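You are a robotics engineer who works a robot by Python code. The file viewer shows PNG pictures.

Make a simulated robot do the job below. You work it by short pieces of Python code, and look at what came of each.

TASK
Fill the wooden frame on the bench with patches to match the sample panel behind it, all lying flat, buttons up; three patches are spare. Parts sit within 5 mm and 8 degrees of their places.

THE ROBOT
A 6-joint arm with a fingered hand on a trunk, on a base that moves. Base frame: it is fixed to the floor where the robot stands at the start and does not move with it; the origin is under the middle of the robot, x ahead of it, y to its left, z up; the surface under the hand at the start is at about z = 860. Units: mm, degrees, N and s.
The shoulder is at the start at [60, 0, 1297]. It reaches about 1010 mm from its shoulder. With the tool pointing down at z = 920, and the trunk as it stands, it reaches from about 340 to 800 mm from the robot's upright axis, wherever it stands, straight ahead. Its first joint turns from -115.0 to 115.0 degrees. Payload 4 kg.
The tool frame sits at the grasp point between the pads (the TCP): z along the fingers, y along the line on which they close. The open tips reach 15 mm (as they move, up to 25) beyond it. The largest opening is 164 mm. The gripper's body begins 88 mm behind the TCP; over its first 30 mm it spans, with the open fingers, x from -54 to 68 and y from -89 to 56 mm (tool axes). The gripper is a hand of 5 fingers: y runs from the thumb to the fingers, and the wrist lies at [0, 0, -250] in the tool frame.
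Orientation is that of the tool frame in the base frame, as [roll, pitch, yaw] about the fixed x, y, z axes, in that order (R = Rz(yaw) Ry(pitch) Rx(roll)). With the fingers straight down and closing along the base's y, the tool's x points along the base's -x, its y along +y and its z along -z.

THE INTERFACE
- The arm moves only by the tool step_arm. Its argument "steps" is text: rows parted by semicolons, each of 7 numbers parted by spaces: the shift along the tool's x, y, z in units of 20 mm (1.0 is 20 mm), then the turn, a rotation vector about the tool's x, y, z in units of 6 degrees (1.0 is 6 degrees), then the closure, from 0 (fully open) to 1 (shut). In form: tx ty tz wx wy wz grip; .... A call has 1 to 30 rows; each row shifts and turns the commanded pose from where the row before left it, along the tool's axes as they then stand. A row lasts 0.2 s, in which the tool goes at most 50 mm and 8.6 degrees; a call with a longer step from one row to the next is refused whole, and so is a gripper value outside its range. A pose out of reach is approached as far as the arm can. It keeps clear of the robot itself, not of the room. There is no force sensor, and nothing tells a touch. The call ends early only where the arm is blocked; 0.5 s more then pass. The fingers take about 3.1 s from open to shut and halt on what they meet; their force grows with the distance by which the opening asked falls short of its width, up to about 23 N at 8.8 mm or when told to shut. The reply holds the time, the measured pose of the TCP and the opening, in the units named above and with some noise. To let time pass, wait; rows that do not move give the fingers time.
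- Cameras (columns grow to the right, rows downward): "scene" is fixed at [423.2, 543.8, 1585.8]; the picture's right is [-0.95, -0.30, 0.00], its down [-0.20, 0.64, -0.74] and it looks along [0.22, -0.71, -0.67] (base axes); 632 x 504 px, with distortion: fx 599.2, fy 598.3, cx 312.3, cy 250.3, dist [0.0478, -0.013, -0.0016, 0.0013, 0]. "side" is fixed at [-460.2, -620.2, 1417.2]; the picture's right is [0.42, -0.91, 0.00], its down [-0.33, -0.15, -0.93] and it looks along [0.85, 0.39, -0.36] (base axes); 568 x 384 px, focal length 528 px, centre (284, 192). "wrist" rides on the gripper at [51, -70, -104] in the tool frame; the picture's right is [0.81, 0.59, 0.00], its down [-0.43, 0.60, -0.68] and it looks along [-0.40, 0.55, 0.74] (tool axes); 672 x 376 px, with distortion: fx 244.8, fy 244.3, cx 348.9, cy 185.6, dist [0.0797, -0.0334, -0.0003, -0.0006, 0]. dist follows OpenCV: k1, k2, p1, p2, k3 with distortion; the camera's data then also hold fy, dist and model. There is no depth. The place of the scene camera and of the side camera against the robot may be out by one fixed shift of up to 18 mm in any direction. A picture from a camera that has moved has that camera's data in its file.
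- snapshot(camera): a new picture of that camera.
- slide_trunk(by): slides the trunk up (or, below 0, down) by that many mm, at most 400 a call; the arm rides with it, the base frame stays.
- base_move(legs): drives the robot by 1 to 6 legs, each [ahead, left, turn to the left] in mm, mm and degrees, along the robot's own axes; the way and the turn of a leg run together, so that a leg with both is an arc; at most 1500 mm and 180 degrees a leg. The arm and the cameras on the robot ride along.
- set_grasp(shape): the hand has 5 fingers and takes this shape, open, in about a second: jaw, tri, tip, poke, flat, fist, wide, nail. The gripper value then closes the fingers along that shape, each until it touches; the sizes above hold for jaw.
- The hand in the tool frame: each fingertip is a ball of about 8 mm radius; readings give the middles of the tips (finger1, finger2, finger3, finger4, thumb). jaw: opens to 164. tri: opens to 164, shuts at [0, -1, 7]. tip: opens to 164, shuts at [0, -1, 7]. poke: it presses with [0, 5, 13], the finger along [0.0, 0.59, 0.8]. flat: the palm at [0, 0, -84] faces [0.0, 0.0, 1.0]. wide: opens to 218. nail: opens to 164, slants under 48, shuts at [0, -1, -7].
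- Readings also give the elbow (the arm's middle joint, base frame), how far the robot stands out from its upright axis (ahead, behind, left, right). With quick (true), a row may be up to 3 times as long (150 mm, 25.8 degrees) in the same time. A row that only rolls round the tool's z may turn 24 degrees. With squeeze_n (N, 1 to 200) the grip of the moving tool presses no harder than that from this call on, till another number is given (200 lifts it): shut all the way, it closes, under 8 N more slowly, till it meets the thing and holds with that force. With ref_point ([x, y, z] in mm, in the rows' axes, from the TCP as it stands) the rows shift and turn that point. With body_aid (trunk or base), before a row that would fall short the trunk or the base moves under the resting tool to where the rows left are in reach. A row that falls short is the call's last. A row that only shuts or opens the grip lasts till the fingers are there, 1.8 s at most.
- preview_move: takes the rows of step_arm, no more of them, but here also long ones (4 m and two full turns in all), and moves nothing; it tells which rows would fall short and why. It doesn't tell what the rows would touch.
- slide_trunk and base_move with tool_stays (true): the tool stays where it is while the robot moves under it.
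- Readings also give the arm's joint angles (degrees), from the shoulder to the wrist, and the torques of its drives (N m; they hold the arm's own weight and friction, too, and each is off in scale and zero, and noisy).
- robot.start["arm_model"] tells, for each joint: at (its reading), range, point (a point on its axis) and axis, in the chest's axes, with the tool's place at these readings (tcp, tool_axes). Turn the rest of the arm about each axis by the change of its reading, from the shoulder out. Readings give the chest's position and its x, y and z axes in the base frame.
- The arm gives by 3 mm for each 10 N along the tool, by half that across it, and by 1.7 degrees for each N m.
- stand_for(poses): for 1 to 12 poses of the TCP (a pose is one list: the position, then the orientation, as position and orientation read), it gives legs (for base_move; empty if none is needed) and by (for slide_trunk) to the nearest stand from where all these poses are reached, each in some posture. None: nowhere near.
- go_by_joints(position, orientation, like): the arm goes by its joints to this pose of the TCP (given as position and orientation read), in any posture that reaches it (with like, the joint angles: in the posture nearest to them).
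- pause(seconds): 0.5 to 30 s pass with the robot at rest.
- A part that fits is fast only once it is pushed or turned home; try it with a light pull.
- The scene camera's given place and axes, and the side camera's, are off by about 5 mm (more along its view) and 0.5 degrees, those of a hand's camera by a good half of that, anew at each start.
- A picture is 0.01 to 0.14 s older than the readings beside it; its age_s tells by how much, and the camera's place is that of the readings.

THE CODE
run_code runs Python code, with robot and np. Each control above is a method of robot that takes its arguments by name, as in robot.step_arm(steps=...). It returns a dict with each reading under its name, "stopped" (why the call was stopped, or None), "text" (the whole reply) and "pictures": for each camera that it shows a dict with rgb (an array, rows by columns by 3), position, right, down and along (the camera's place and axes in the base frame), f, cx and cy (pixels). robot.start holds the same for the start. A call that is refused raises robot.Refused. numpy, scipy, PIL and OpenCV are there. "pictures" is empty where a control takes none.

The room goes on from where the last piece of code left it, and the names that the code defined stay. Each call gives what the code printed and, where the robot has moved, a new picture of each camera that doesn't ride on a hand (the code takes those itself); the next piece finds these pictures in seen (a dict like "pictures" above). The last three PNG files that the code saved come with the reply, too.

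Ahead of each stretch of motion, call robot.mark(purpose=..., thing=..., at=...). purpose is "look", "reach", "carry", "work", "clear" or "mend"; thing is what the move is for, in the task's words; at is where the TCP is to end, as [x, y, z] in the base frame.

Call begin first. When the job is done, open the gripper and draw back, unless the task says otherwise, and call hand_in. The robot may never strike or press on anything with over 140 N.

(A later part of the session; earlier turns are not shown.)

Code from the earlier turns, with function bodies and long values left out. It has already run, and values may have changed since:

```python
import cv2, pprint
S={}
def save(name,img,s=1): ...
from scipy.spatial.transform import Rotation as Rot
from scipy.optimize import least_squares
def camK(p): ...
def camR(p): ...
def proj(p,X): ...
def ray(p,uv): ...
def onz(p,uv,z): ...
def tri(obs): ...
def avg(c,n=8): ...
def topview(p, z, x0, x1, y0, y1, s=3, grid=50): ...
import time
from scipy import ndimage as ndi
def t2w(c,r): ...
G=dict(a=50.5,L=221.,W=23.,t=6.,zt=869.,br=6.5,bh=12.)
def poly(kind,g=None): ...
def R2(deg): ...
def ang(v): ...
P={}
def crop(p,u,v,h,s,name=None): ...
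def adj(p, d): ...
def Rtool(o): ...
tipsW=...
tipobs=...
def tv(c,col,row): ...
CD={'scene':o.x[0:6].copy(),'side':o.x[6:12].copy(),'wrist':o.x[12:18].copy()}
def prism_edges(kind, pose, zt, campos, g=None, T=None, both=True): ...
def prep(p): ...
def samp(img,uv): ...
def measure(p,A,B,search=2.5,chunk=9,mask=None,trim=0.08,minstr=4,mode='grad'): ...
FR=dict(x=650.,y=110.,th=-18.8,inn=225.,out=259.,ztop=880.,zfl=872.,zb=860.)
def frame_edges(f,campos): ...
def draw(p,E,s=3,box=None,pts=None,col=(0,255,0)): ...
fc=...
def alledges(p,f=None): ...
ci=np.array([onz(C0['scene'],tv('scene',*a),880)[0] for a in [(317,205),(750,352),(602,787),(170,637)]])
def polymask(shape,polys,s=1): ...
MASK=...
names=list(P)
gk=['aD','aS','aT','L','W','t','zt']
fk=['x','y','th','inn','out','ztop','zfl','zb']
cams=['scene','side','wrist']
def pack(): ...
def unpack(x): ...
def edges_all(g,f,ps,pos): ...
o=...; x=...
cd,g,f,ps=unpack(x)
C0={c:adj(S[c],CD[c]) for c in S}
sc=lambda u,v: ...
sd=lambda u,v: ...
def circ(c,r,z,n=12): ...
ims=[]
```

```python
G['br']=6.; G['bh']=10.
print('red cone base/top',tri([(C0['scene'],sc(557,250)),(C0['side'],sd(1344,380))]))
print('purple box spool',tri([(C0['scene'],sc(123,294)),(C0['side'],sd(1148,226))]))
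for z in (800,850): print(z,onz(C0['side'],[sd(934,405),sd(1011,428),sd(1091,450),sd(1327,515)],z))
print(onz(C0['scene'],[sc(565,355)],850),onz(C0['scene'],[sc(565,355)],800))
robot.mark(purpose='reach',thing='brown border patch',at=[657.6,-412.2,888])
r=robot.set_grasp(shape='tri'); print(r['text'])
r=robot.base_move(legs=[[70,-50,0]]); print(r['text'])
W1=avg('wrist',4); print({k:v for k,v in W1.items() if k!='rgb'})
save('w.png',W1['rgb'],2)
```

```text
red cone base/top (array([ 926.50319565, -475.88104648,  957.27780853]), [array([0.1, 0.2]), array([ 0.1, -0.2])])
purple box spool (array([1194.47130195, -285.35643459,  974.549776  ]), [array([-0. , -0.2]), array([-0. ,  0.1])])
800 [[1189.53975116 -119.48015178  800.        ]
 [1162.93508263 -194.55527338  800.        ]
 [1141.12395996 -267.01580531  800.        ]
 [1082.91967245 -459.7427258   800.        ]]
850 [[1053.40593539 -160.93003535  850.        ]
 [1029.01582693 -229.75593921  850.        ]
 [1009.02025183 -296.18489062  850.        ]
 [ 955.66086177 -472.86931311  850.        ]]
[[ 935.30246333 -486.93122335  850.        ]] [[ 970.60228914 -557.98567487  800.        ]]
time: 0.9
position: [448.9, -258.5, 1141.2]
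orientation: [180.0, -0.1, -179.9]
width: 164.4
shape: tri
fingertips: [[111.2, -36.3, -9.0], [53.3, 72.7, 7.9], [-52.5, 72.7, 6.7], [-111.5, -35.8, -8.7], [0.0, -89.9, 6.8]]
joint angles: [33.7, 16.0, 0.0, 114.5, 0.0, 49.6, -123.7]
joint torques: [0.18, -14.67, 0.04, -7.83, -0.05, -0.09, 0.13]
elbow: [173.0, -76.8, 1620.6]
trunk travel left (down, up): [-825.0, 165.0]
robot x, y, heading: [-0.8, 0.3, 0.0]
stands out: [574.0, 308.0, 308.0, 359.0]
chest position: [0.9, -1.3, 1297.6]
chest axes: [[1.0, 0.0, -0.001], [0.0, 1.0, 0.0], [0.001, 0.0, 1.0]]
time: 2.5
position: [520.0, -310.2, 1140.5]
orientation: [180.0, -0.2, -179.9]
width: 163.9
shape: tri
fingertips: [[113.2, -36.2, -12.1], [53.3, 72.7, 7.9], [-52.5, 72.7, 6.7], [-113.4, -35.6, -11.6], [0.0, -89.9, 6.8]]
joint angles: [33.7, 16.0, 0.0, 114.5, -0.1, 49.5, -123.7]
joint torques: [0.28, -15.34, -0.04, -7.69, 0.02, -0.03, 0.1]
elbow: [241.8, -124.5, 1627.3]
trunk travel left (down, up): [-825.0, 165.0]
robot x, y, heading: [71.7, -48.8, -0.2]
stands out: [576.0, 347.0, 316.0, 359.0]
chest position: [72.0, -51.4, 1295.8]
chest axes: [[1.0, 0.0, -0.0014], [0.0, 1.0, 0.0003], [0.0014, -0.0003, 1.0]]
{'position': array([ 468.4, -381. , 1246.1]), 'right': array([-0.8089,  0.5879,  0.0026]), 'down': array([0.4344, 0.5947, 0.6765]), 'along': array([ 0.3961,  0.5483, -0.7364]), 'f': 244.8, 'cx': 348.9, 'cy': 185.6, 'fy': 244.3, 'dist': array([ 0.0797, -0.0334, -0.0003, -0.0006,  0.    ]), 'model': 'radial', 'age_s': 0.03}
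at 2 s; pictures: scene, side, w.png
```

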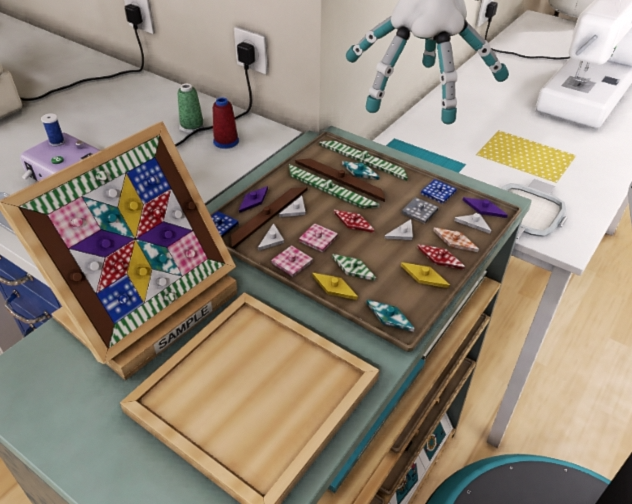

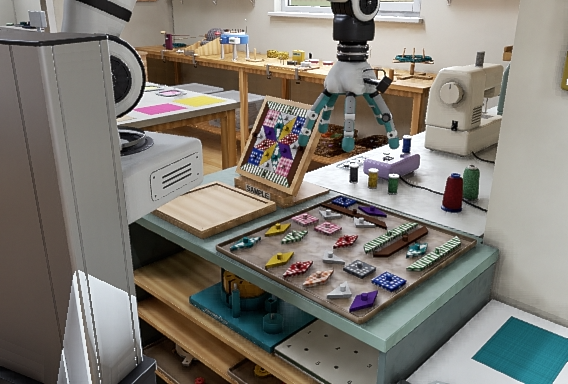

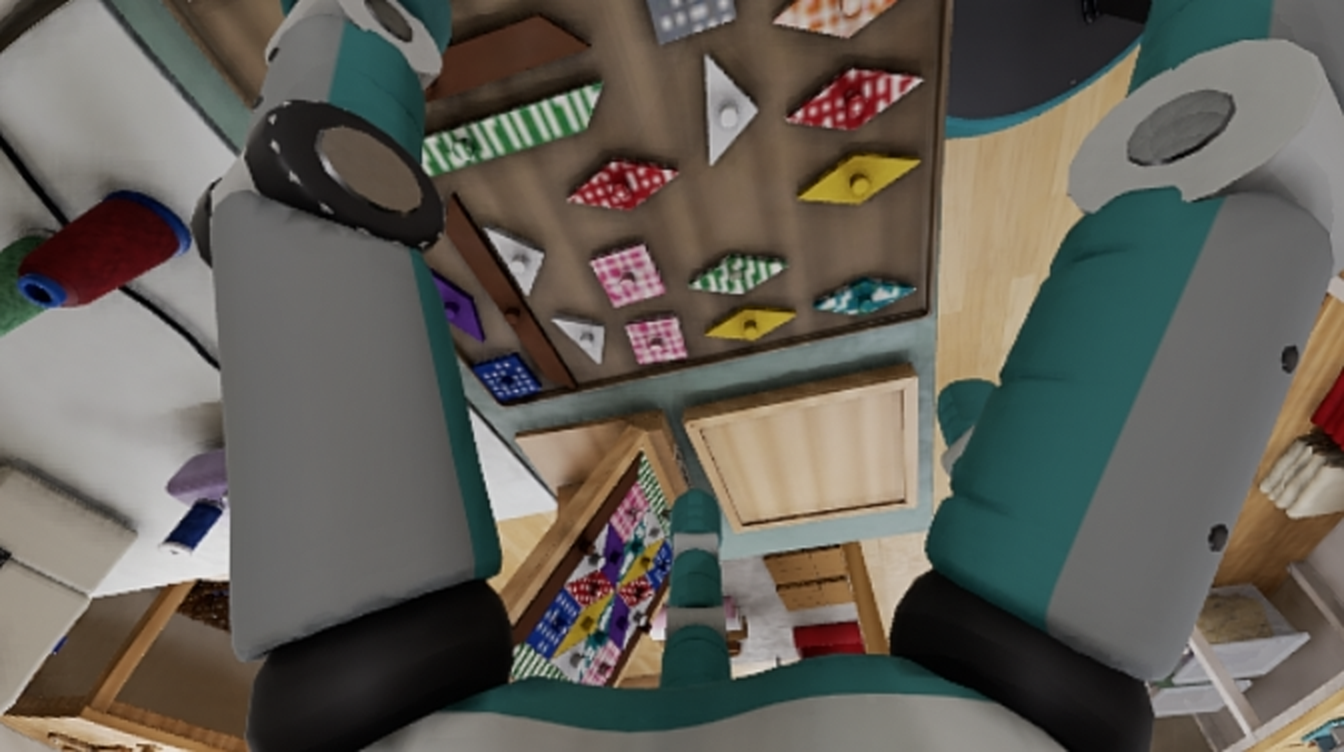

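```python
LOG=[]; ST=dict(r=r,pos=np.array(r['position'],float),R=Rtool(r['orientation']),yaw=180.,grip=0.)
def Rdown(yaw,tilt=(0,0)): return Rot.from_rotvec(np.radians([tilt[0],tilt[1],0])).as_matrix()@Rtool([180,0,yaw])
def rows_for(poses):
    p,R=ST['pos'].copy(),ST['R'].copy(); rows=[]
    for q in poses:
        R1=Rdown(q[3],ST.get('tilt',(0,0))); d=R.T@(np.array(q[:3])-p)/20; w=np.degrees(Rot.from_matrix(R.T@R1).as_rotvec())/6
        rows.append(' '.join('%.4f'%v for v in [*d,*w,q[4]])); p,R=np.array(q[:3],float),R1
    return rows,p,R
def run(poses,**kw):
    for i in range(0,len(poses),30):
        part=poses[i:i+30]; rows,p,R=rows_for(part)
        r=robot.step_arm(steps='; '.join(rows),**kw)
        ST.update(r=r,pos=p,R=R,yaw=part[-1][3],grip=part[-1][4])
        if r['stopped']: print('STOPPED',r['text']); raise RuntimeError('stopped')
    return r
def show(r=None):
    r=r or ST['r']; e=np.degrees(Rot.from_matrix(Rtool(r['orientation'])@ST['R'].T).as_rotvec())
    print('t',r['time'],'pos',r['position'],'err',np.round(np.array(r['position'])-ST['pos'],1),'rot err',np.round(e,2),'w',r['width'],'J',r['joint angles'])
def path(wps,grip=None,blend=30,vmax=42.,wmax=8.,vend=.25):
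    W=[np.r_[ST['pos'],ST['yaw']]]+[np.array(w,float) for w in wps]; pts=[W[0]]
    for i in range(1,len(W)-1):
        a,b,c=W[i-1],W[i],W[i+1]; la,lc=np.linalg.norm((a-b)[:3]),np.linalg.norm((c-b)[:3])
        A=b+(a-b)*min(.5,blend/max(la,1e-6)); C=b+(c-b)*min(.5,blend*2/max(lc,1e-6))
        if i==len(W)-2: A=b+(a-b)*min(.5,blend*2/max(la,1e-6)); C=b+(c-b)*min(.9,blend/max(lc,1e-6))
        pts+=[(1-t)**2*A+2*t*(1-t)*b+t*t*C for t in np.linspace(0,1,15)]
    pts=np.array(pts+[W[-1]]); d=np.diff(pts,axis=0)
    s=np.r_[0,np.cumsum(np.maximum(np.linalg.norm(d[:,:3],axis=1)/vmax,np.abs(d[:,3])/wmax)+1e-9)]
    n=1
    while True:
        k=np.arange(n); v=np.minimum(1,np.minimum(vend+.3*k,vend+.3*k[::-1]))
        if v.sum()>=s[-1]: break
        n+=1
    ss=np.cumsum(v)/v.sum()*s[-1]; out=np.stack([np.interp(ss,s,pts[:,j]) for j in range(4)],1)
    g=ST['grip'] if grip is None else grip
    return [list(q)+[g] for q in out]
VIEWS=[]
def look(tag,n=4):
    p=avg('wrist',n); p['tag']=tag; p['read']=ST['r']; p['cmd']=(ST['pos'].copy(),ST['R'].copy()); VIEWS.append(p); return p
S['wrist'].update(tag='start',read=robot.start); W1.update(tag='base',read=r); VIEWS+=[S['wrist'],W1]
x,y=P['brown2'][1][:2]
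robot.mark(purpose='reach',thing='brown border patch',at=[x,y,888])
pl=path([[x,y,990,180],[x,y,930,180]],grip=.82,blend=45,vmax=28)
print(len(pl)); run(pl); show(); print(ST['r']['fingertips'])
w=look('brown2 hover'); print({k:v for k,v in w.items() if k in('position','right','down','along')})
save('w.png',w['rgb'],2.3)
```

```text
13
t 6.2 pos [657.9, -412.4, 931.6] err [ 0.3 -0.2  1.6] rot err [-0.   0.1  0.1] w 30.3 J [34.5, 59.7, 0.0, 75.3, 0.0, 45.0, -124.5]
[[113.3, -37.0, -11.1], [13.2, 18.5, 5.3], [-13.2, 18.3, 5.7], [-112.7, -37.0, -11.8], [-0.2, -21.8, 6.4]]
{'position': array([ 605.1, -482.6, 1035.7]), 'right': array([-0.8091,  0.5877,  0.0035]), 'down': array([0.4348, 0.5943, 0.6766]), 'along': array([ 0.3956,  0.5489, -0.7364])}
at 6 s; pictures: scene, side, w.png
```

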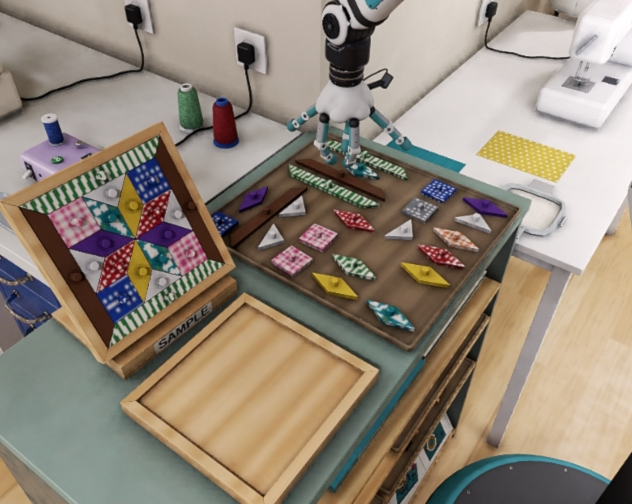

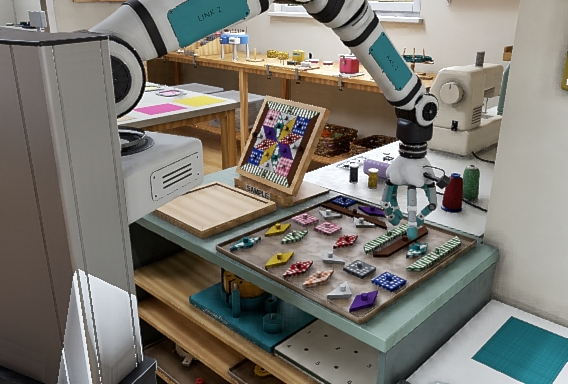

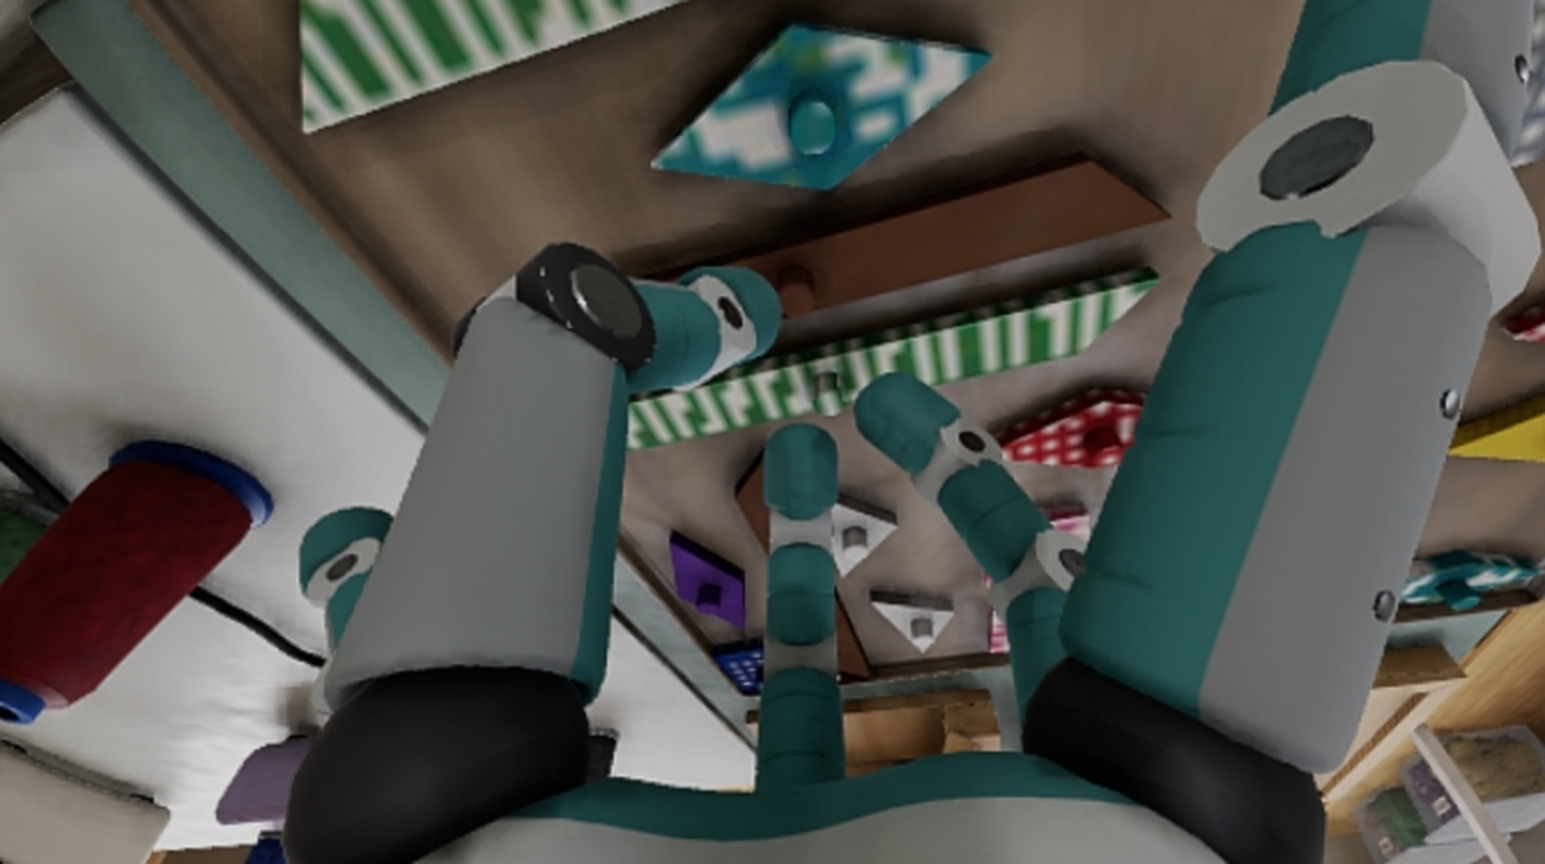

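```python
shp=w['rgb'].shape
M_open=polymask(shp,[[(545,235),(600,250),(640,275),(700,258),(755,262),(790,300),(780,350),(700,395),(637,405),(620,680),(755,680),(755,440),(800,413),(845,435),(850,785),(1015,750),(985,600),(900,490),(848,425),(855,380),(895,363),(940,385),(1005,440),(1085,520),(1190,270),(1190,190),(1262,105),(1292,0),(1545,0),(1545,864),(275,864),(275,740),(315,660),(290,560),(335,497),(385,503),(447,350),(460,300)]],2.3)
M_wide=polymask(shp,[[(280,0),(460,0),(452,240),(435,260),(508,570),(520,680),(655,680),(668,490),(720,485),(738,680),(885,650),(920,540),(932,385),(1000,372),(1062,200),(1135,0),(1344,0),(1344,752),(240,752),(185,200),(235,150)]],2)
VIEWS[0]['mask']=MASK['wrist']; VIEWS[1]['mask']=M_wide; VIEWS[2]['mask']=M_open
def wadj(p,he,d=None):
    # he: shift + rotvec in the camera's own axes
    M=camR(p); q=adj(p,np.r_[he[:3]@M,he[3:]@M])
    return q if d is None else adj(q,d)
HE=np.r_[camR(S['wrist'])@CD['wrist'][:3],camR(S['wrist'])@CD['wrist'][3:]]*0.3
for v in VIEWS: v['d']=np.zeros(6)
for c in ('scene','side'): S[c]['mask']=MASK[c]
p=wadj(w,HE)
save('a.png',draw(p,alledges(p),2.3))
```

```text
at 6 s; pictures: a.png
```

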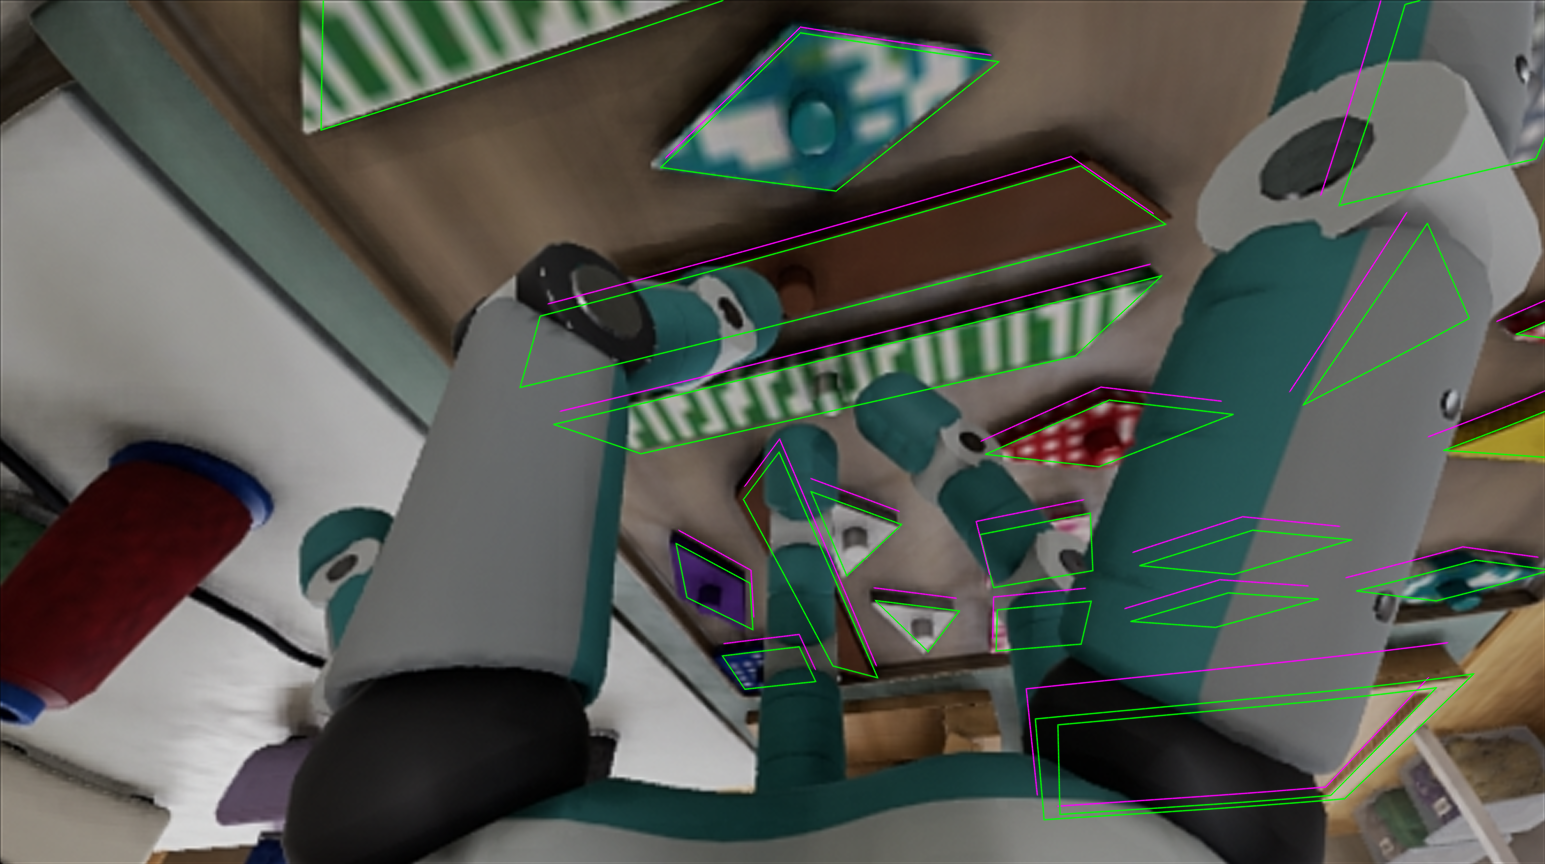

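```python
KIND={n:P[n][0] for n in P}
c36,s36=np.cos(np.radians(36)),np.sin(np.radians(36))
_al=np.array([-s36*.6763,c36*.6763,.7366]); _al/=np.linalg.norm(_al); _ri=np.array([c36,s36,0.])
MR=np.array([_ri,np.cross(_al,_ri),_al]); MP=np.array([51.2,-70.4,-104.4])
def toolof(p):
    R=camR(p).T@MR; return np.asarray(p['position'])-R@MP,R
TOOLCAM=dict(w); TOOLCAM.update(position=MP,right=MR[0],down=MR[1],along=MR[2])
PAR={}; PRI={}
def addp(k,v,sig,mean=None):
    PAR[k]=np.array(v,float); PRI[k]=(np.array(v if mean is None else mean,float)*np.ones(len(PAR[k])),np.array(sig,float)*np.ones(len(PAR[k])))
addp('he',HE,[2,2,2,.25,.25,.25],0)
addp('scene',CD['scene'],[8,8,8,.4,.4,.4],[6,-6,-15,0,0,0]); addp('side',CD['side'],[8,8,8,.4,.4,.4],[6,-2,-15,0,0,0])
addp('dD',[G['aD']],2); addp('dS',[G['aS']],2); addp('dT',[G['aT']],2); addp('dB',[G['L'],G['W']],3); addp('t',[7.7],1); addp('ztray',[G['zt']],5)
addp('frame',[FR['x'],FR['y'],FR['th']],10); addp('fdim',[FR[k] for k in ['inn','out','ztop','zfl','zb']],4)
for n in P: addp('p:'+n,P[n][1],10)
def gof(Q): return dict(a=48,aD=Q['dD'][0],aS=Q['dS'][0],aT=Q['dT'][0],L=Q['dB'][0],W=Q['dB'][1],t=Q['t'][0])
def fof(Q): return dict(zip(['x','y','th','inn','out','ztop','zfl','zb'],np.r_[Q['frame'],Q['fdim']]))
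def heldT(h):
    # patch top-face frame in the tool frame: x,y,z, turn, tilt x, tilt y
    T=np.eye(4); T[:3,:3]=Rot.from_rotvec(np.radians([h[4],h[5],0])).as_matrix()@np.diag([1.,-1,-1])@Rot.from_euler('z',h[3],degrees=True).as_matrix(); T[:3,3]=h[:3]; return T
def cam_of(v,Q,obj=None):
    if v['cam']!='wrist': return adj(v,Q[v['cam']])
    if obj is not None and obj.startswith('h:'):
        q=dict(v); q.update({k:TOOLCAM[k] for k in('position','right','down','along')}); return wadj(q,Q['he'])
    return wadj(v,Q['he'],Q[v['key']])
def nm(obj): return obj.split(':')[1].split('#')[0]
def edges_of(obj,Q,pos):
    if obj=='frame': return frame_edges(fof(Q),pos)
    k=KIND[nm(obj)]; g=gof(Q)
    if obj[0]=='p': return prism_edges(k,Q[obj],Q['ztray'][0],pos,g)
    if obj[0]=='q': return prism_edges(k,Q[obj],Q['zplaced'][0],pos,g)
    return prism_edges(k,np.zeros(3),0.,pos,g,heldT(Q[obj]))
def deps(v,obj):
    d=[v['cam']] if v['cam']!='wrist' else (['he'] if obj.startswith('h:') else ['he',v['key']])
    if obj=='frame': return d+['frame','fdim']
    return d+[obj,'d'+KIND[nm(obj)],'t']+({'p':['ztray'],'q':['zplaced'],'h':[]}[obj[0]])
def silh(v,obj,Q,grow=0,button=True):
    p=cam_of(v,Q,obj); E=edges_of(obj,Q,p['position']); m=np.zeros(v['rgb'].shape[:2],np.uint8)
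    def fill(X):
        uv=proj(p,X); uv=uv[(np.abs(uv)<3000).all(1)]
        if len(uv)>2: cv2.fillConvexPoly(m,cv2.convexHull(np.round(uv*8).astype(np.int32)),1,8,3)
    fill(np.concatenate([A+(B-A)*np.linspace(0,1,8)[:,None] for A,B,t in E]))
    if grow: m=cv2.dilate(m,np.ones((2*grow+1,2*grow+1),np.uint8))
    return m.astype(np.float32)
def btnmask(v,obj,Q):
    p=cam_of(v,Q,obj); m=np.zeros(v['rgb'].shape[:2],np.uint8); a=np.linspace(0,6.28,12)
    X=np.concatenate([np.c_[6.5*np.cos(a),6.5*np.sin(a),np.full(12,z)] for z in(0,10.5)])
    if obj[0]=='h': T=heldT(Q[obj]); X=X@T[:3,:3].T+T[:3,3]
    else: X=X+[*Q[obj][:2],Q['ztray' if obj[0]=='p' else 'zplaced'][0]]
    uv=proj(p,X)
    if (np.abs(uv)<3000).all(): cv2.fillConvexPoly(m,cv2.convexHull(np.round(uv*8).astype(np.int32)),1,8,3)
    return m.astype(np.float32)
WT={'far':1.,'near':.7,'bot':.35,'ofar':1.,'onear':.5,'obot':.3,'ifar':1.,'inear':1.,'ibot':.4}
def observe(v,search=2,objs=None):
    v.setdefault('obs',{}); base=v['mask'] if v.get('mask') is not None else np.zeros(v['rgb'].shape[:2],np.float32)
    base=base.copy()
    for o in v['objs']:
        if o!='frame': base=np.maximum(base,btnmask(v,o,PAR))
    held=[o for o in v['objs'] if o.startswith('h:')]
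    hm=silh(v,held[0],PAR,2) if held else 0
    for obj in (objs or v['objs']):
        p=cam_of(v,PAR,obj); p['_f']=prep(v); E=edges_of(obj,PAR,p['position']); ob=[]; m=base if obj.startswith('h:') else np.maximum(base,hm)
        for i,(A,B,tag) in enumerate(E):
            if tag=='hid' or (obj,i) in v.get('skip',()): continue
            if tag.endswith('near') or tag.endswith('bot'):
                j=i+1 if tag.endswith('near') else i-1
                a,b=proj(p,np.array([A*.55+B*.45,A*.45+B*.55])); c=proj(p,(E[j][0]+E[j][1])/2); d=b-a; wd=abs(d[0]*(c-a)[1]-d[1]*(c-a)[0])/(np.linalg.norm(d)+1e-9)
                if tag.endswith('near') and wd<3: continue
                if tag=='ibot' and (wd<3 or v.get('filled')): continue
                if tag=='bot' and obj[0]=='q': continue
                s=min(search,max(1.5,wd*.6)) if wd>=3 else search
            else: s=search
            for t,q,nr,sg in measure(p,A,B,s,16 if obj=='frame' else 10,m,0.04 if obj=='frame' or KIND[nm(obj)]=='B' and i in(2,3,6,7) else .1):
                ob.append((i,t,*q,*nr,sg,WT[tag]*min(1,sg/15)))
        v['obs'][obj]=np.array(ob).reshape(-1,8)
def gres(v,obj,Q):
    p=cam_of(v,Q,obj); E=edges_of(obj,Q,p['position']); o=v['obs'][obj]; i=o[:,0].astype(int)
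    A=np.array([e[0] for e in E])[i]; B=np.array([e[1] for e in E])[i]
    return ((proj(p,A+(B-A)*o[:,1:2])-o[:,2:4])*o[:,4:6]).sum(1)
EXTRA=[]
def solve(views,free=None,iters=4,c=.4,extra=True,verbose=False):
    groups=[((lambda Q,v=v,o=o:gres(v,o,Q)),deps(v,o),v['obs'][o][:,7],True) for v in views for o in v['obs'] if len(v['obs'][o])]
    if extra: groups+=[(f,d,None,False) for f,d in EXTRA]
    keys=sorted({k for g in groups for k in g[1] if free is None or k in free})
    off={}; n=0
    for k in keys: off[k]=n; n+=len(PAR[k])
    for it in range(iters):
        Hm=np.zeros((n,n)); b=np.zeros(n); allr=[]
        for f,d,wt,robust in groups:
            d=[k for k in d if k in off]
            if not d: continue
            r0=f(PAR); J=[]; idx=[]
            for k in d:
                for j in range(len(PAR[k])):
                    Q=dict(PAR); Q[k]=PAR[k].copy(); Q[k][j]+=1e-3; J.append((f(Q)-r0)/1e-3); idx.append(off[k]+j)
            J=np.array(J).T
            if robust:
                cc=c*(4 if it==0 else 2 if it==1 else 1) if iters>2 else c
                W=(wt/.5)**2/(1+(r0/cc)**2); allr+=list(np.abs(r0))
            else: W=np.ones(len(r0))
            Hm[np.ix_(idx,idx)]+=J.T@(J*W[:,None]); b[idx]-=J.T@(W*r0)
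        for k in keys:
            m,s=PRI[k]; i=np.arange(off[k],off[k]+len(m)); Hm[i,i]+=1/s**2; b[i]-=(PAR[k]-m)/s**2
        dx=np.linalg.solve(Hm,b)
        for k in keys: PAR[k]=PAR[k]+dx[off[k]:off[k]+len(PAR[k])]
    sd=np.sqrt(np.diag(np.linalg.inv(Hm)))
    if verbose: print('n',len(allr),'median',np.round(np.median(allr),2))
    return {k:sd[off[k]:off[k]+len(PAR[k])] for k in keys}
TRAY=list(P); PLACED=[]
def reg(v,cam,objs,mask=None):
    v['cam']=cam; v['objs']=objs; v['obs']={}
    if mask is not None: v['mask']=mask
    if cam=='wrist':
        v['key']='v:%d'%len([k for k in PAR if k.startswith('v:')]); addp(v['key'],np.zeros(6),[.5,.5,.5,.06,.06,.06])
    return v
allo=['p:'+n for n in TRAY]+['frame']
for v in VIEWS: reg(v,'wrist',list(allo))
reg(S['scene'],'scene',list(allo)); reg(S['side'],'side',list(allo))
for cc_ in tipobs:
    EXTRA.append((lambda Q,c=cc_:np.concatenate([(proj(adj(S[c],Q[c]),tipsW[k])-q)/.8 for k,q in tipobs[c].items()]),[cc_]))
def overlay(v,s=2.3,box=None,objs=None,dots=True):
    im=None; q=dict(v)
    for obj in (objs or v['objs']):
        p=cam_of(v,PAR,obj); E=edges_of(obj,PAR,p['position'])
        if obj[0]=='q': E=[e for e in E if e[2]!='bot']
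        base=draw(p,[],s,box) if im is None else im
        u0,v0=(box or (0,0))[:2]; f=lambda uv:((uv-[u0,v0]+.5)*s-.5)
        for A,B,tag in E:
            if tag=='hid': continue
            uv=proj(p,A+(B-A)*np.linspace(0,1,30)[:,None]); uv=uv[(np.abs(uv)<3000).all(1)]
            if len(uv)>1: cv2.polylines(base,[np.round(f(uv)*16).astype(np.int32)],False,(255,0,255) if 'bot' in tag else (0,255,255) if obj[0]=='h' else (0,255,0),1,cv2.LINE_AA,4)
        if dots:
            for o in v['obs'].get(obj,[]): cv2.circle(base,tuple(np.round(f(o[2:4])*16).astype(int)),28,(255,255,0),-1,cv2.LINE_AA,4)
        im=base
    return im
ALL=VIEWS+[S['scene'],S['side']]
t0=time.time()
for srch in (8,4,2):
    for v in ALL: observe(v,srch if v is VIEWS[2] else min(srch,2))
    sd=solve(ALL,iters=4,verbose=True)
def rep(keys):
    for k in keys: print(k,np.round(PAR[k],2),'+-',np.round(sd.get(k,0),2))
rep(['he','scene','side','dD','dS','dT','dB','t','ztray','frame','fdim','v:0','v:1','v:2','p:brown2']); print(time.time()-t0)
tp=np.array(ST['r']['fingertips']); pt=cam_of(w,PAR,'h:x')
print(proj(pt,tp[1:])*2.3+.65)
im=overlay(w)
for q in proj(pt,tp[1:])*2.3+.65: cv2.circle(im,tuple(np.round(q).astype(int)),33,(255,0,0),1,cv2.LINE_AA)
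save('a.png',im)
for v in VIEWS: tpos,tR=toolof(v); print(np.round(tpos-v['read']['position'],2),np.round(np.degrees(Rot.from_matrix(tR@Rtool(v['read']['orientation']).T).as_rotvec()),2))
```

```text
n 840 median 0.17
n 867 median 0.15
n 869 median 0.14
he [ 1.16 -1.4   2.18  0.06  0.37 -0.12] +- [1.01 0.98 0.77 0.1  0.12 0.11]
scene [  7.28 -13.16 -20.03   0.26   0.35  -0.24] +- [2.14 2.18 2.01 0.09 0.08 0.14]
side [ 12.     4.38 -14.37  -0.17  -0.23  -0.05] +- [2.87 2.81 2.14 0.1  0.1  0.15]
dD [48.4] +- [0.31]
dS [48.16] +- [0.59]
dT [48.89] +- [0.65]
dB [213.39  22.9 ] +- [1.46 0.16]
t [7.55] +- [0.31]
ztray [871.92] +- [0.8]
frame [642.7  102.24 -19.31] +- [1.14 1.29 0.17]
fdim [219.03 248.22 879.98 873.65 860.17] +- [0.7  0.7  0.92 4.   1.32]
v:0 [-0.03 -0.33 -0.04 -0.02  0.01 -0.01] +- [0.42 0.41 0.43 0.05 0.05 0.05]
v:1 [-0.12  0.65 -0.24  0.04  0.02  0.03] +- [0.41 0.38 0.42 0.05 0.05 0.05]
v:2 [ 0.11 -0.25  0.12 -0.01 -0.02 -0.01] +- [0.45 0.44 0.44 0.06 0.06 0.06]
p:brown2 [ 654.56 -412.14  160.13] +- [1.18 0.97 0.19]
12.272089719772339
[[880.03439142 415.03536905]
 [795.29886804 456.33525159]
 [350.2508146  543.39995819]
 [736.28508934 328.40342098]]
[ 0.26 -0.26  1.04] [ 0.12 -0.1  -0.07]
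[-0.6  -0.23  1.22] [ 0.1  -0.09 -0.11]
[-1.88  0.45 -0.27] [ 0.14  0.05 -0.1 ]
at 6 s; pictures: a.png
```

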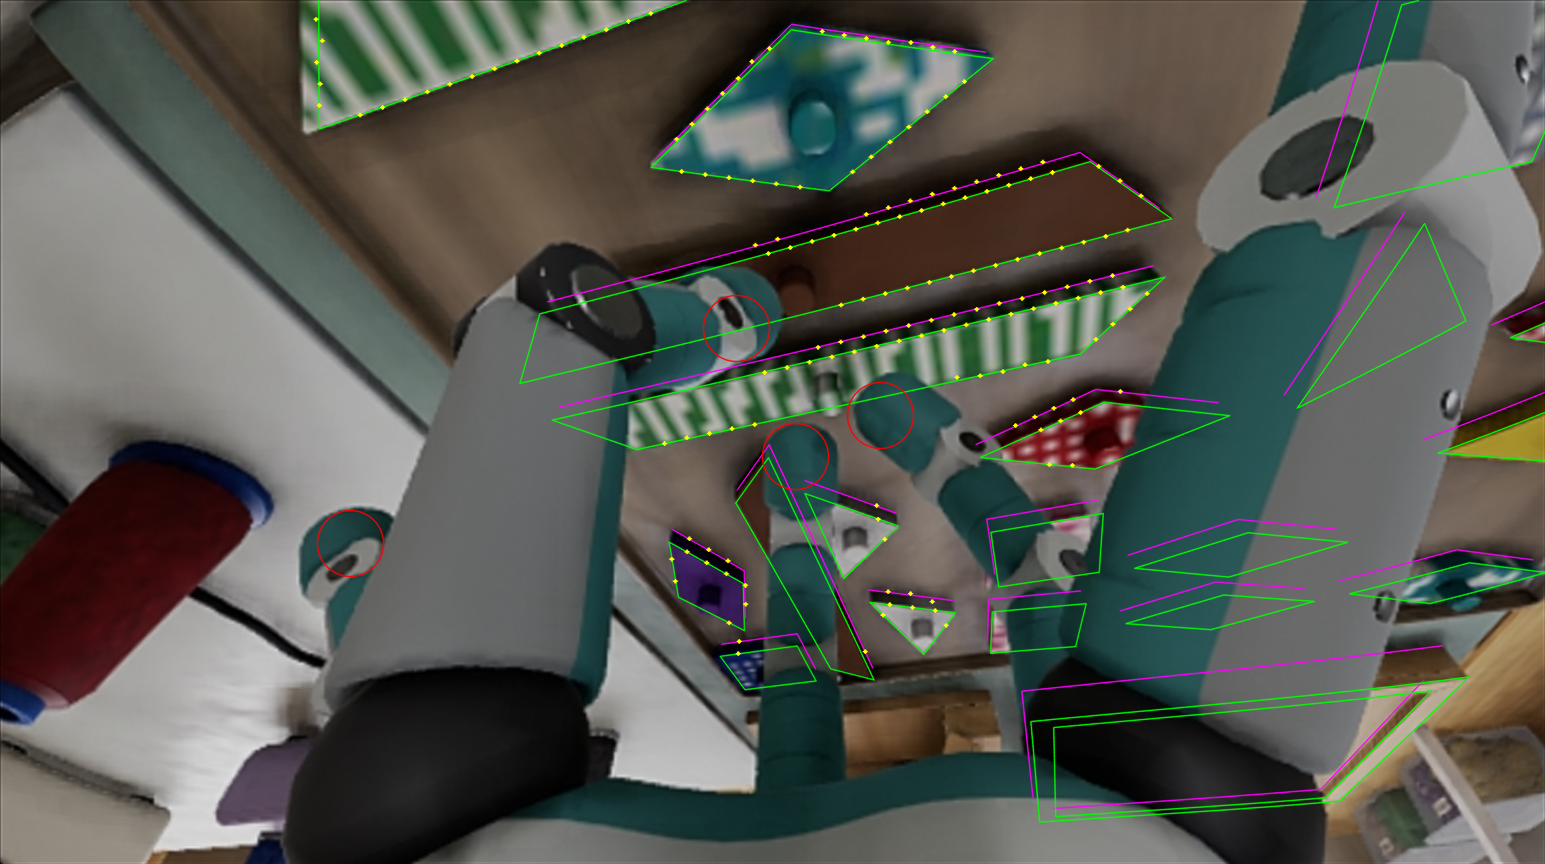

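```python
PAR['dB'][0]=217.; PRI['dB']=(np.array([217.,23]),np.array([1.,1.]))
PAR['p:green2'][:2]+=R2(-21)@[2.,0]; PAR['p:brown2'][:2]+=R2(-20)@[1.8,0]
for srch in (2.5,2):
    for v in ALL: observe(v,srch if v is VIEWS[2] else min(srch,2))
    sd=solve(ALL,iters=4,verbose=True)
rep(['he','dD','dS','dT','dB','t','ztray','frame','fdim','v:2','p:brown2'])
def btn_edges(v,obj):
    a=np.linspace(0,2*np.pi,17); E=[]
    for z in (0,10):
        X=np.c_[6*np.cos(a),6*np.sin(a),np.full(17,z)]
        if obj[0]=='h': T=heldT(PAR[obj]); X=X@T[:3,:3].T+T[:3,3]
        else: X=X+[*PAR[obj][:2],PAR['ztray' if obj[0]=='p' else 'zplaced'][0]]
        E+=[(X[i],X[i+1],'far') for i in range(16)]
    return E
p=cam_of(w,PAR); w2=dict(p); w2['rgb']=np.clip((w['rgb']/255.)**.7*290,0,255).astype(np.uint8)
box=(280,10,440,250)
im=draw(w2,sum([btn_edges(w,'p:'+n) for n in ['brown2','teal2','green1','tri2']],[]),5,box)
save('a.png',np.hstack([im,draw(w2,[],5,box)]))
```

```text
n 870 median 0.14
n 868 median 0.14
he [ 1.24 -1.82  2.58  0.04  0.35 -0.11] +- [1.   0.97 0.76 0.1  0.12 0.11]
dD [48.57] +- [0.33]
dS [48.23] +- [0.59]
dT [48.79] +- [0.65]
dB [216.96  22.86] +- [0.76 0.15]
t [7.54] +- [0.31]
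ztray [871.87] +- [0.79]
frame [642.66 101.73 -19.33] +- [1.14 1.28 0.17]
fdim [218.9  248.06 879.97 873.65 860.19] +- [0.69 0.69 0.92 4.   1.31]
v:2 [ 0.12 -0.13  0.05  0.   -0.02 -0.  ] +- [0.44 0.43 0.44 0.06 0.06 0.06]
p:brown2 [ 656.37 -412.89  160.14] +- [0.96 0.92 0.19]
at 6 s; pictures: a.png
```

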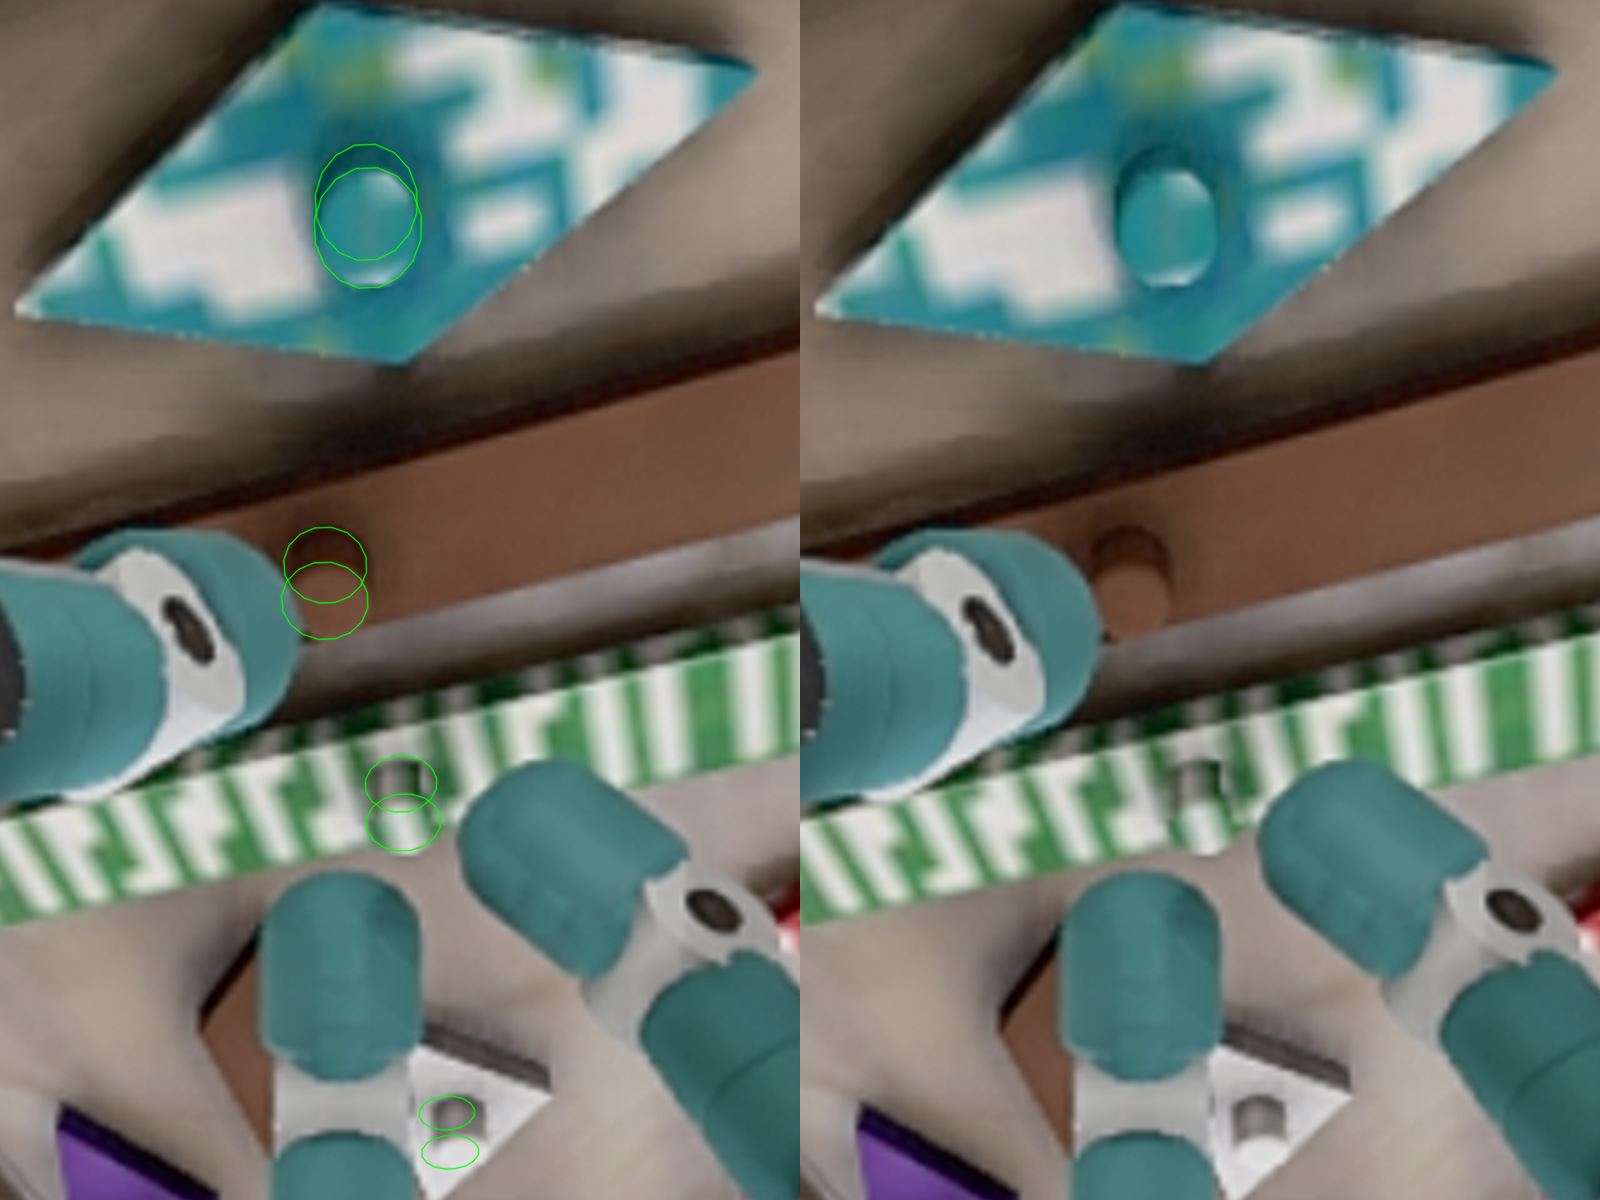

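```python
PRI['dB']=(np.array([216.,22.8]),np.array([.6,.5]))
def fing(Q):
    pt=cam_of(w0,Q,'h:x'); a=np.radians(126); b=np.radians(54)
    u=proj(pt,np.array([[22.7*np.cos(a),22.7*np.sin(a),6],[45*np.cos(a),45*np.sin(a),-75],[22.7*np.cos(b),22.7*np.sin(b),6]]))
    return np.array([(u[0,0]-347.8)/.5,(u[0,1]-196.5)/1.3,(u[1,0]-348.2)/.7,(u[2,0]-384.9)/1.3,(u[2,1]-175.5)/1.3])
w0=w; EXTRA.append((fing,['he']))
sd=solve(ALL,iters=4,verbose=True); print(fing(PAR))
rep(['he','dD','dS','dT','dB','t','ztray','frame','fdim','v:2','p:brown2'])
def toolnow(v):
    pos,R=toolof(adj(v,PAR[v['key']])); return pos,R
tpos,tR=toolnow(w); print(tpos,np.degrees(Rot.from_matrix(tR@ST['R'].T).as_rotvec()))
tgt=np.r_[PAR['p:brown2'][:2],PAR['ztray'][0]+15.]
d=tgt-tpos; print(d)
g=ST['pos']+d
run(path([[g[0],g[1],g[2]+15,180],[*g,180]],blend=10,vmax=12)); show(); print(ST['r']['fingertips'])
w=look('brown2 down'); reg(w,'wrist',list(allo),M_open); print(toolof(w)[0],tgt)
save('w.png',overlay(w))
```

```text
n 868 median 0.14
[-0.12264124 -0.08230065 -0.50767381  0.07193906  1.41756223]
he [-0.61 -0.26  2.73  0.12  0.48 -0.06] +- [0.36 0.56 0.75 0.09 0.11 0.1 ]
dD [48.64] +- [0.32]
dS [48.24] +- [0.6]
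dT [48.84] +- [0.64]
dB [216.09  22.87] +- [0.53 0.15]
t [7.55] +- [0.31]
ztray [872.26] +- [0.66]
frame [643.34 102.03 -19.32] +- [1.09 1.19 0.17]
fdim [219.01 248.11 880.42 873.65 860.62] +- [0.67 0.67 0.81 4.   1.24]
v:2 [-0.17 -0.15 -0.19 -0.01 -0.    0.01] +- [0.43 0.43 0.43 0.06 0.06 0.06]
p:brown2 [ 657.34 -412.64  160.16] +- [0.81 0.67 0.19]
[ 655.84353023 -412.10487614  931.13080277] [0.12475311 0.14771277 0.01519592]
[  1.49352148  -0.53243804 -43.87109278]
t 8.1 pos [657.8, -411.8, 888.7] err [-1.3  0.9  2.6] rot err [0.1 0.1 0.1] w 30.4 J [34.5, 64.8, 0.0, 72.7, 0.0, 42.6, -124.5]
[[111.9, -35.9, -9.7], [13.5, 17.6, 6.0], [-13.2, 18.3, 5.7], [-112.2, -36.1, -9.6], [-0.2, -21.8, 6.4]]
[ 656.67124099 -411.50708698  889.86722004] [ 657.33705171 -412.63731418  887.25970999]
at 8 s; pictures: scene, side, w.png
```

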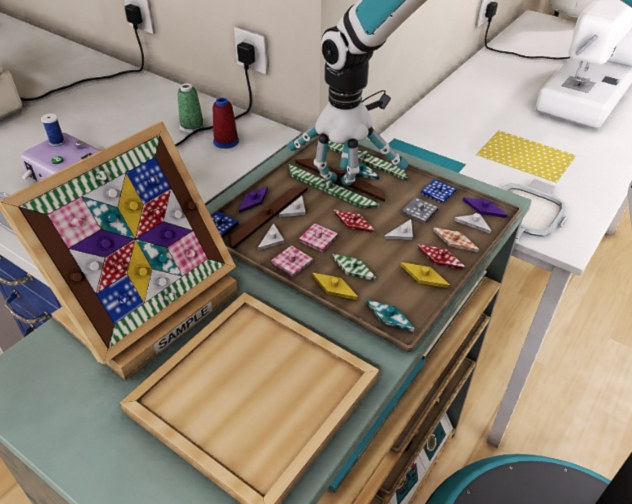

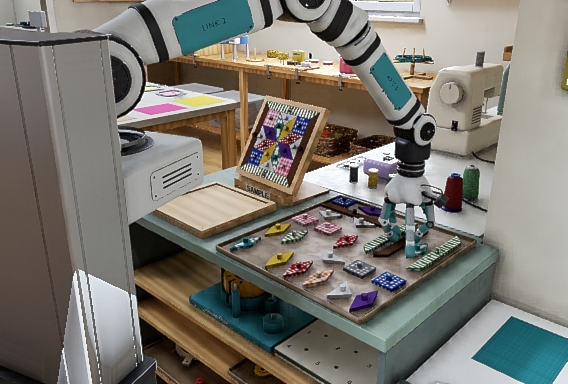

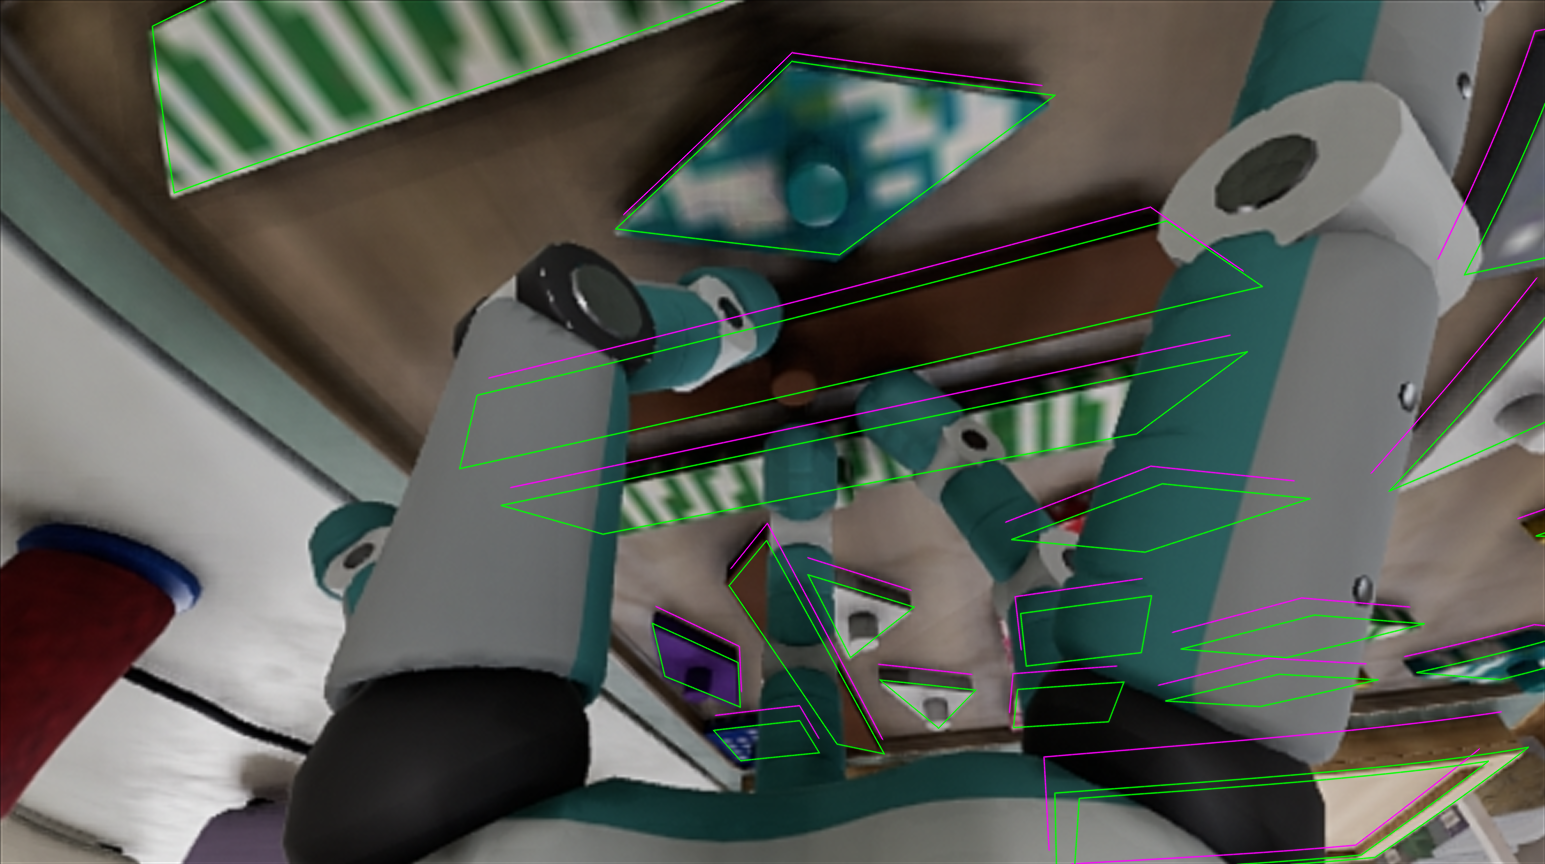

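```python
M_open=polymask(shp,[[(545,235),(600,250),(640,275),(700,258),(755,262),(790,300),(780,350),(700,395),(637,405),(620,680),(755,680),(755,440),(800,413),(845,435),(850,785),(1015,750),(985,600),(900,490),(848,425),(855,380),(895,363),(940,385),(1005,440),(1075,510),(1160,280),(1150,210),(1225,115),(1260,0),(1545,0),(1545,864),(275,864),(275,740),(315,660),(290,560),(335,497),(385,497),(447,350),(460,300)]],2.3)
w['mask']=M_open
for k in PRI:
    if k.startswith('v:'): PRI[k]=(np.zeros(6),np.array([.8,.8,.8,.1,.1,.1]))
def reg(v,cam,objs,mask=None):
    v['cam']=cam; v['objs']=objs; v['obs']={}
    if mask is not None: v['mask']=mask
    if cam=='wrist':
        v['key']='v:%d'%len([k for k in PAR if k.startswith('v:')]); addp(v['key'],np.zeros(6),[.8,.8,.8,.1,.1,.1])
    return v
for s_ in (4,2.5): observe(w,s_); solve([w],free=[w['key']],extra=False)
observe(w,2); ALL=VIEWS+[S['scene'],S['side']]
sd=solve(ALL,iters=4,verbose=True)
rep(['he','dD','dS','dT','dB','t','ztray','frame','fdim','v:0','v:1','v:2','v:3','p:brown2'])
print(toolnow(VIEWS[2])[0],toolnow(w)[0],toolnow(w)[0]-np.r_[PAR['p:brown2'][:2],PAR['ztray']], ST['pos'])
save('w.png',overlay(w))
```

```text
n 1034 median 0.14
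he [-0.57 -0.39  2.89  0.08  0.46 -0.1 ] +- [0.38 0.55 0.77 0.1  0.12 0.11]
dD [48.68] +- [0.23]
dS [48.23] +- [0.6]
dT [48.79] +- [0.61]
dB [216.07  22.83] +- [0.53 0.11]
t [7.63] +- [0.25]
ztray [872.39] +- [0.67]
frame [643.18 101.99 -19.29] +- [1.11 1.23 0.17]
fdim [218.95 248.04 880.56 873.65 860.76] +- [0.68 0.68 0.8  4.   1.24]
v:0 [-0.23 -0.41  0.01 -0.02  0.03 -0.  ] +- [0.6  0.57 0.61 0.08 0.08 0.07]
v:1 [-0.39  0.77 -0.35  0.03  0.02  0.05] +- [0.6  0.53 0.59 0.07 0.08 0.07]
v:2 [-0.15  0.13 -0.04 -0.02 -0.01  0.02] +- [0.52 0.5  0.5  0.08 0.08 0.07]
v:3 [-0.68 -0.25 -0.81 -0.    0.03  0.04] +- [0.51 0.5  0.49 0.07 0.08 0.07]
p:brown2 [ 657.52 -412.48  160.17] +- [0.84 0.68 0.17]
[ 655.8739284  -411.84875355  931.27727937] [ 655.88246465 -411.72398122  889.02681235] [-1.63746598  0.75826698 16.63656163] [ 659.06917377 -412.70263118  886.12890722]
at 8 s; pictures: w.png
```

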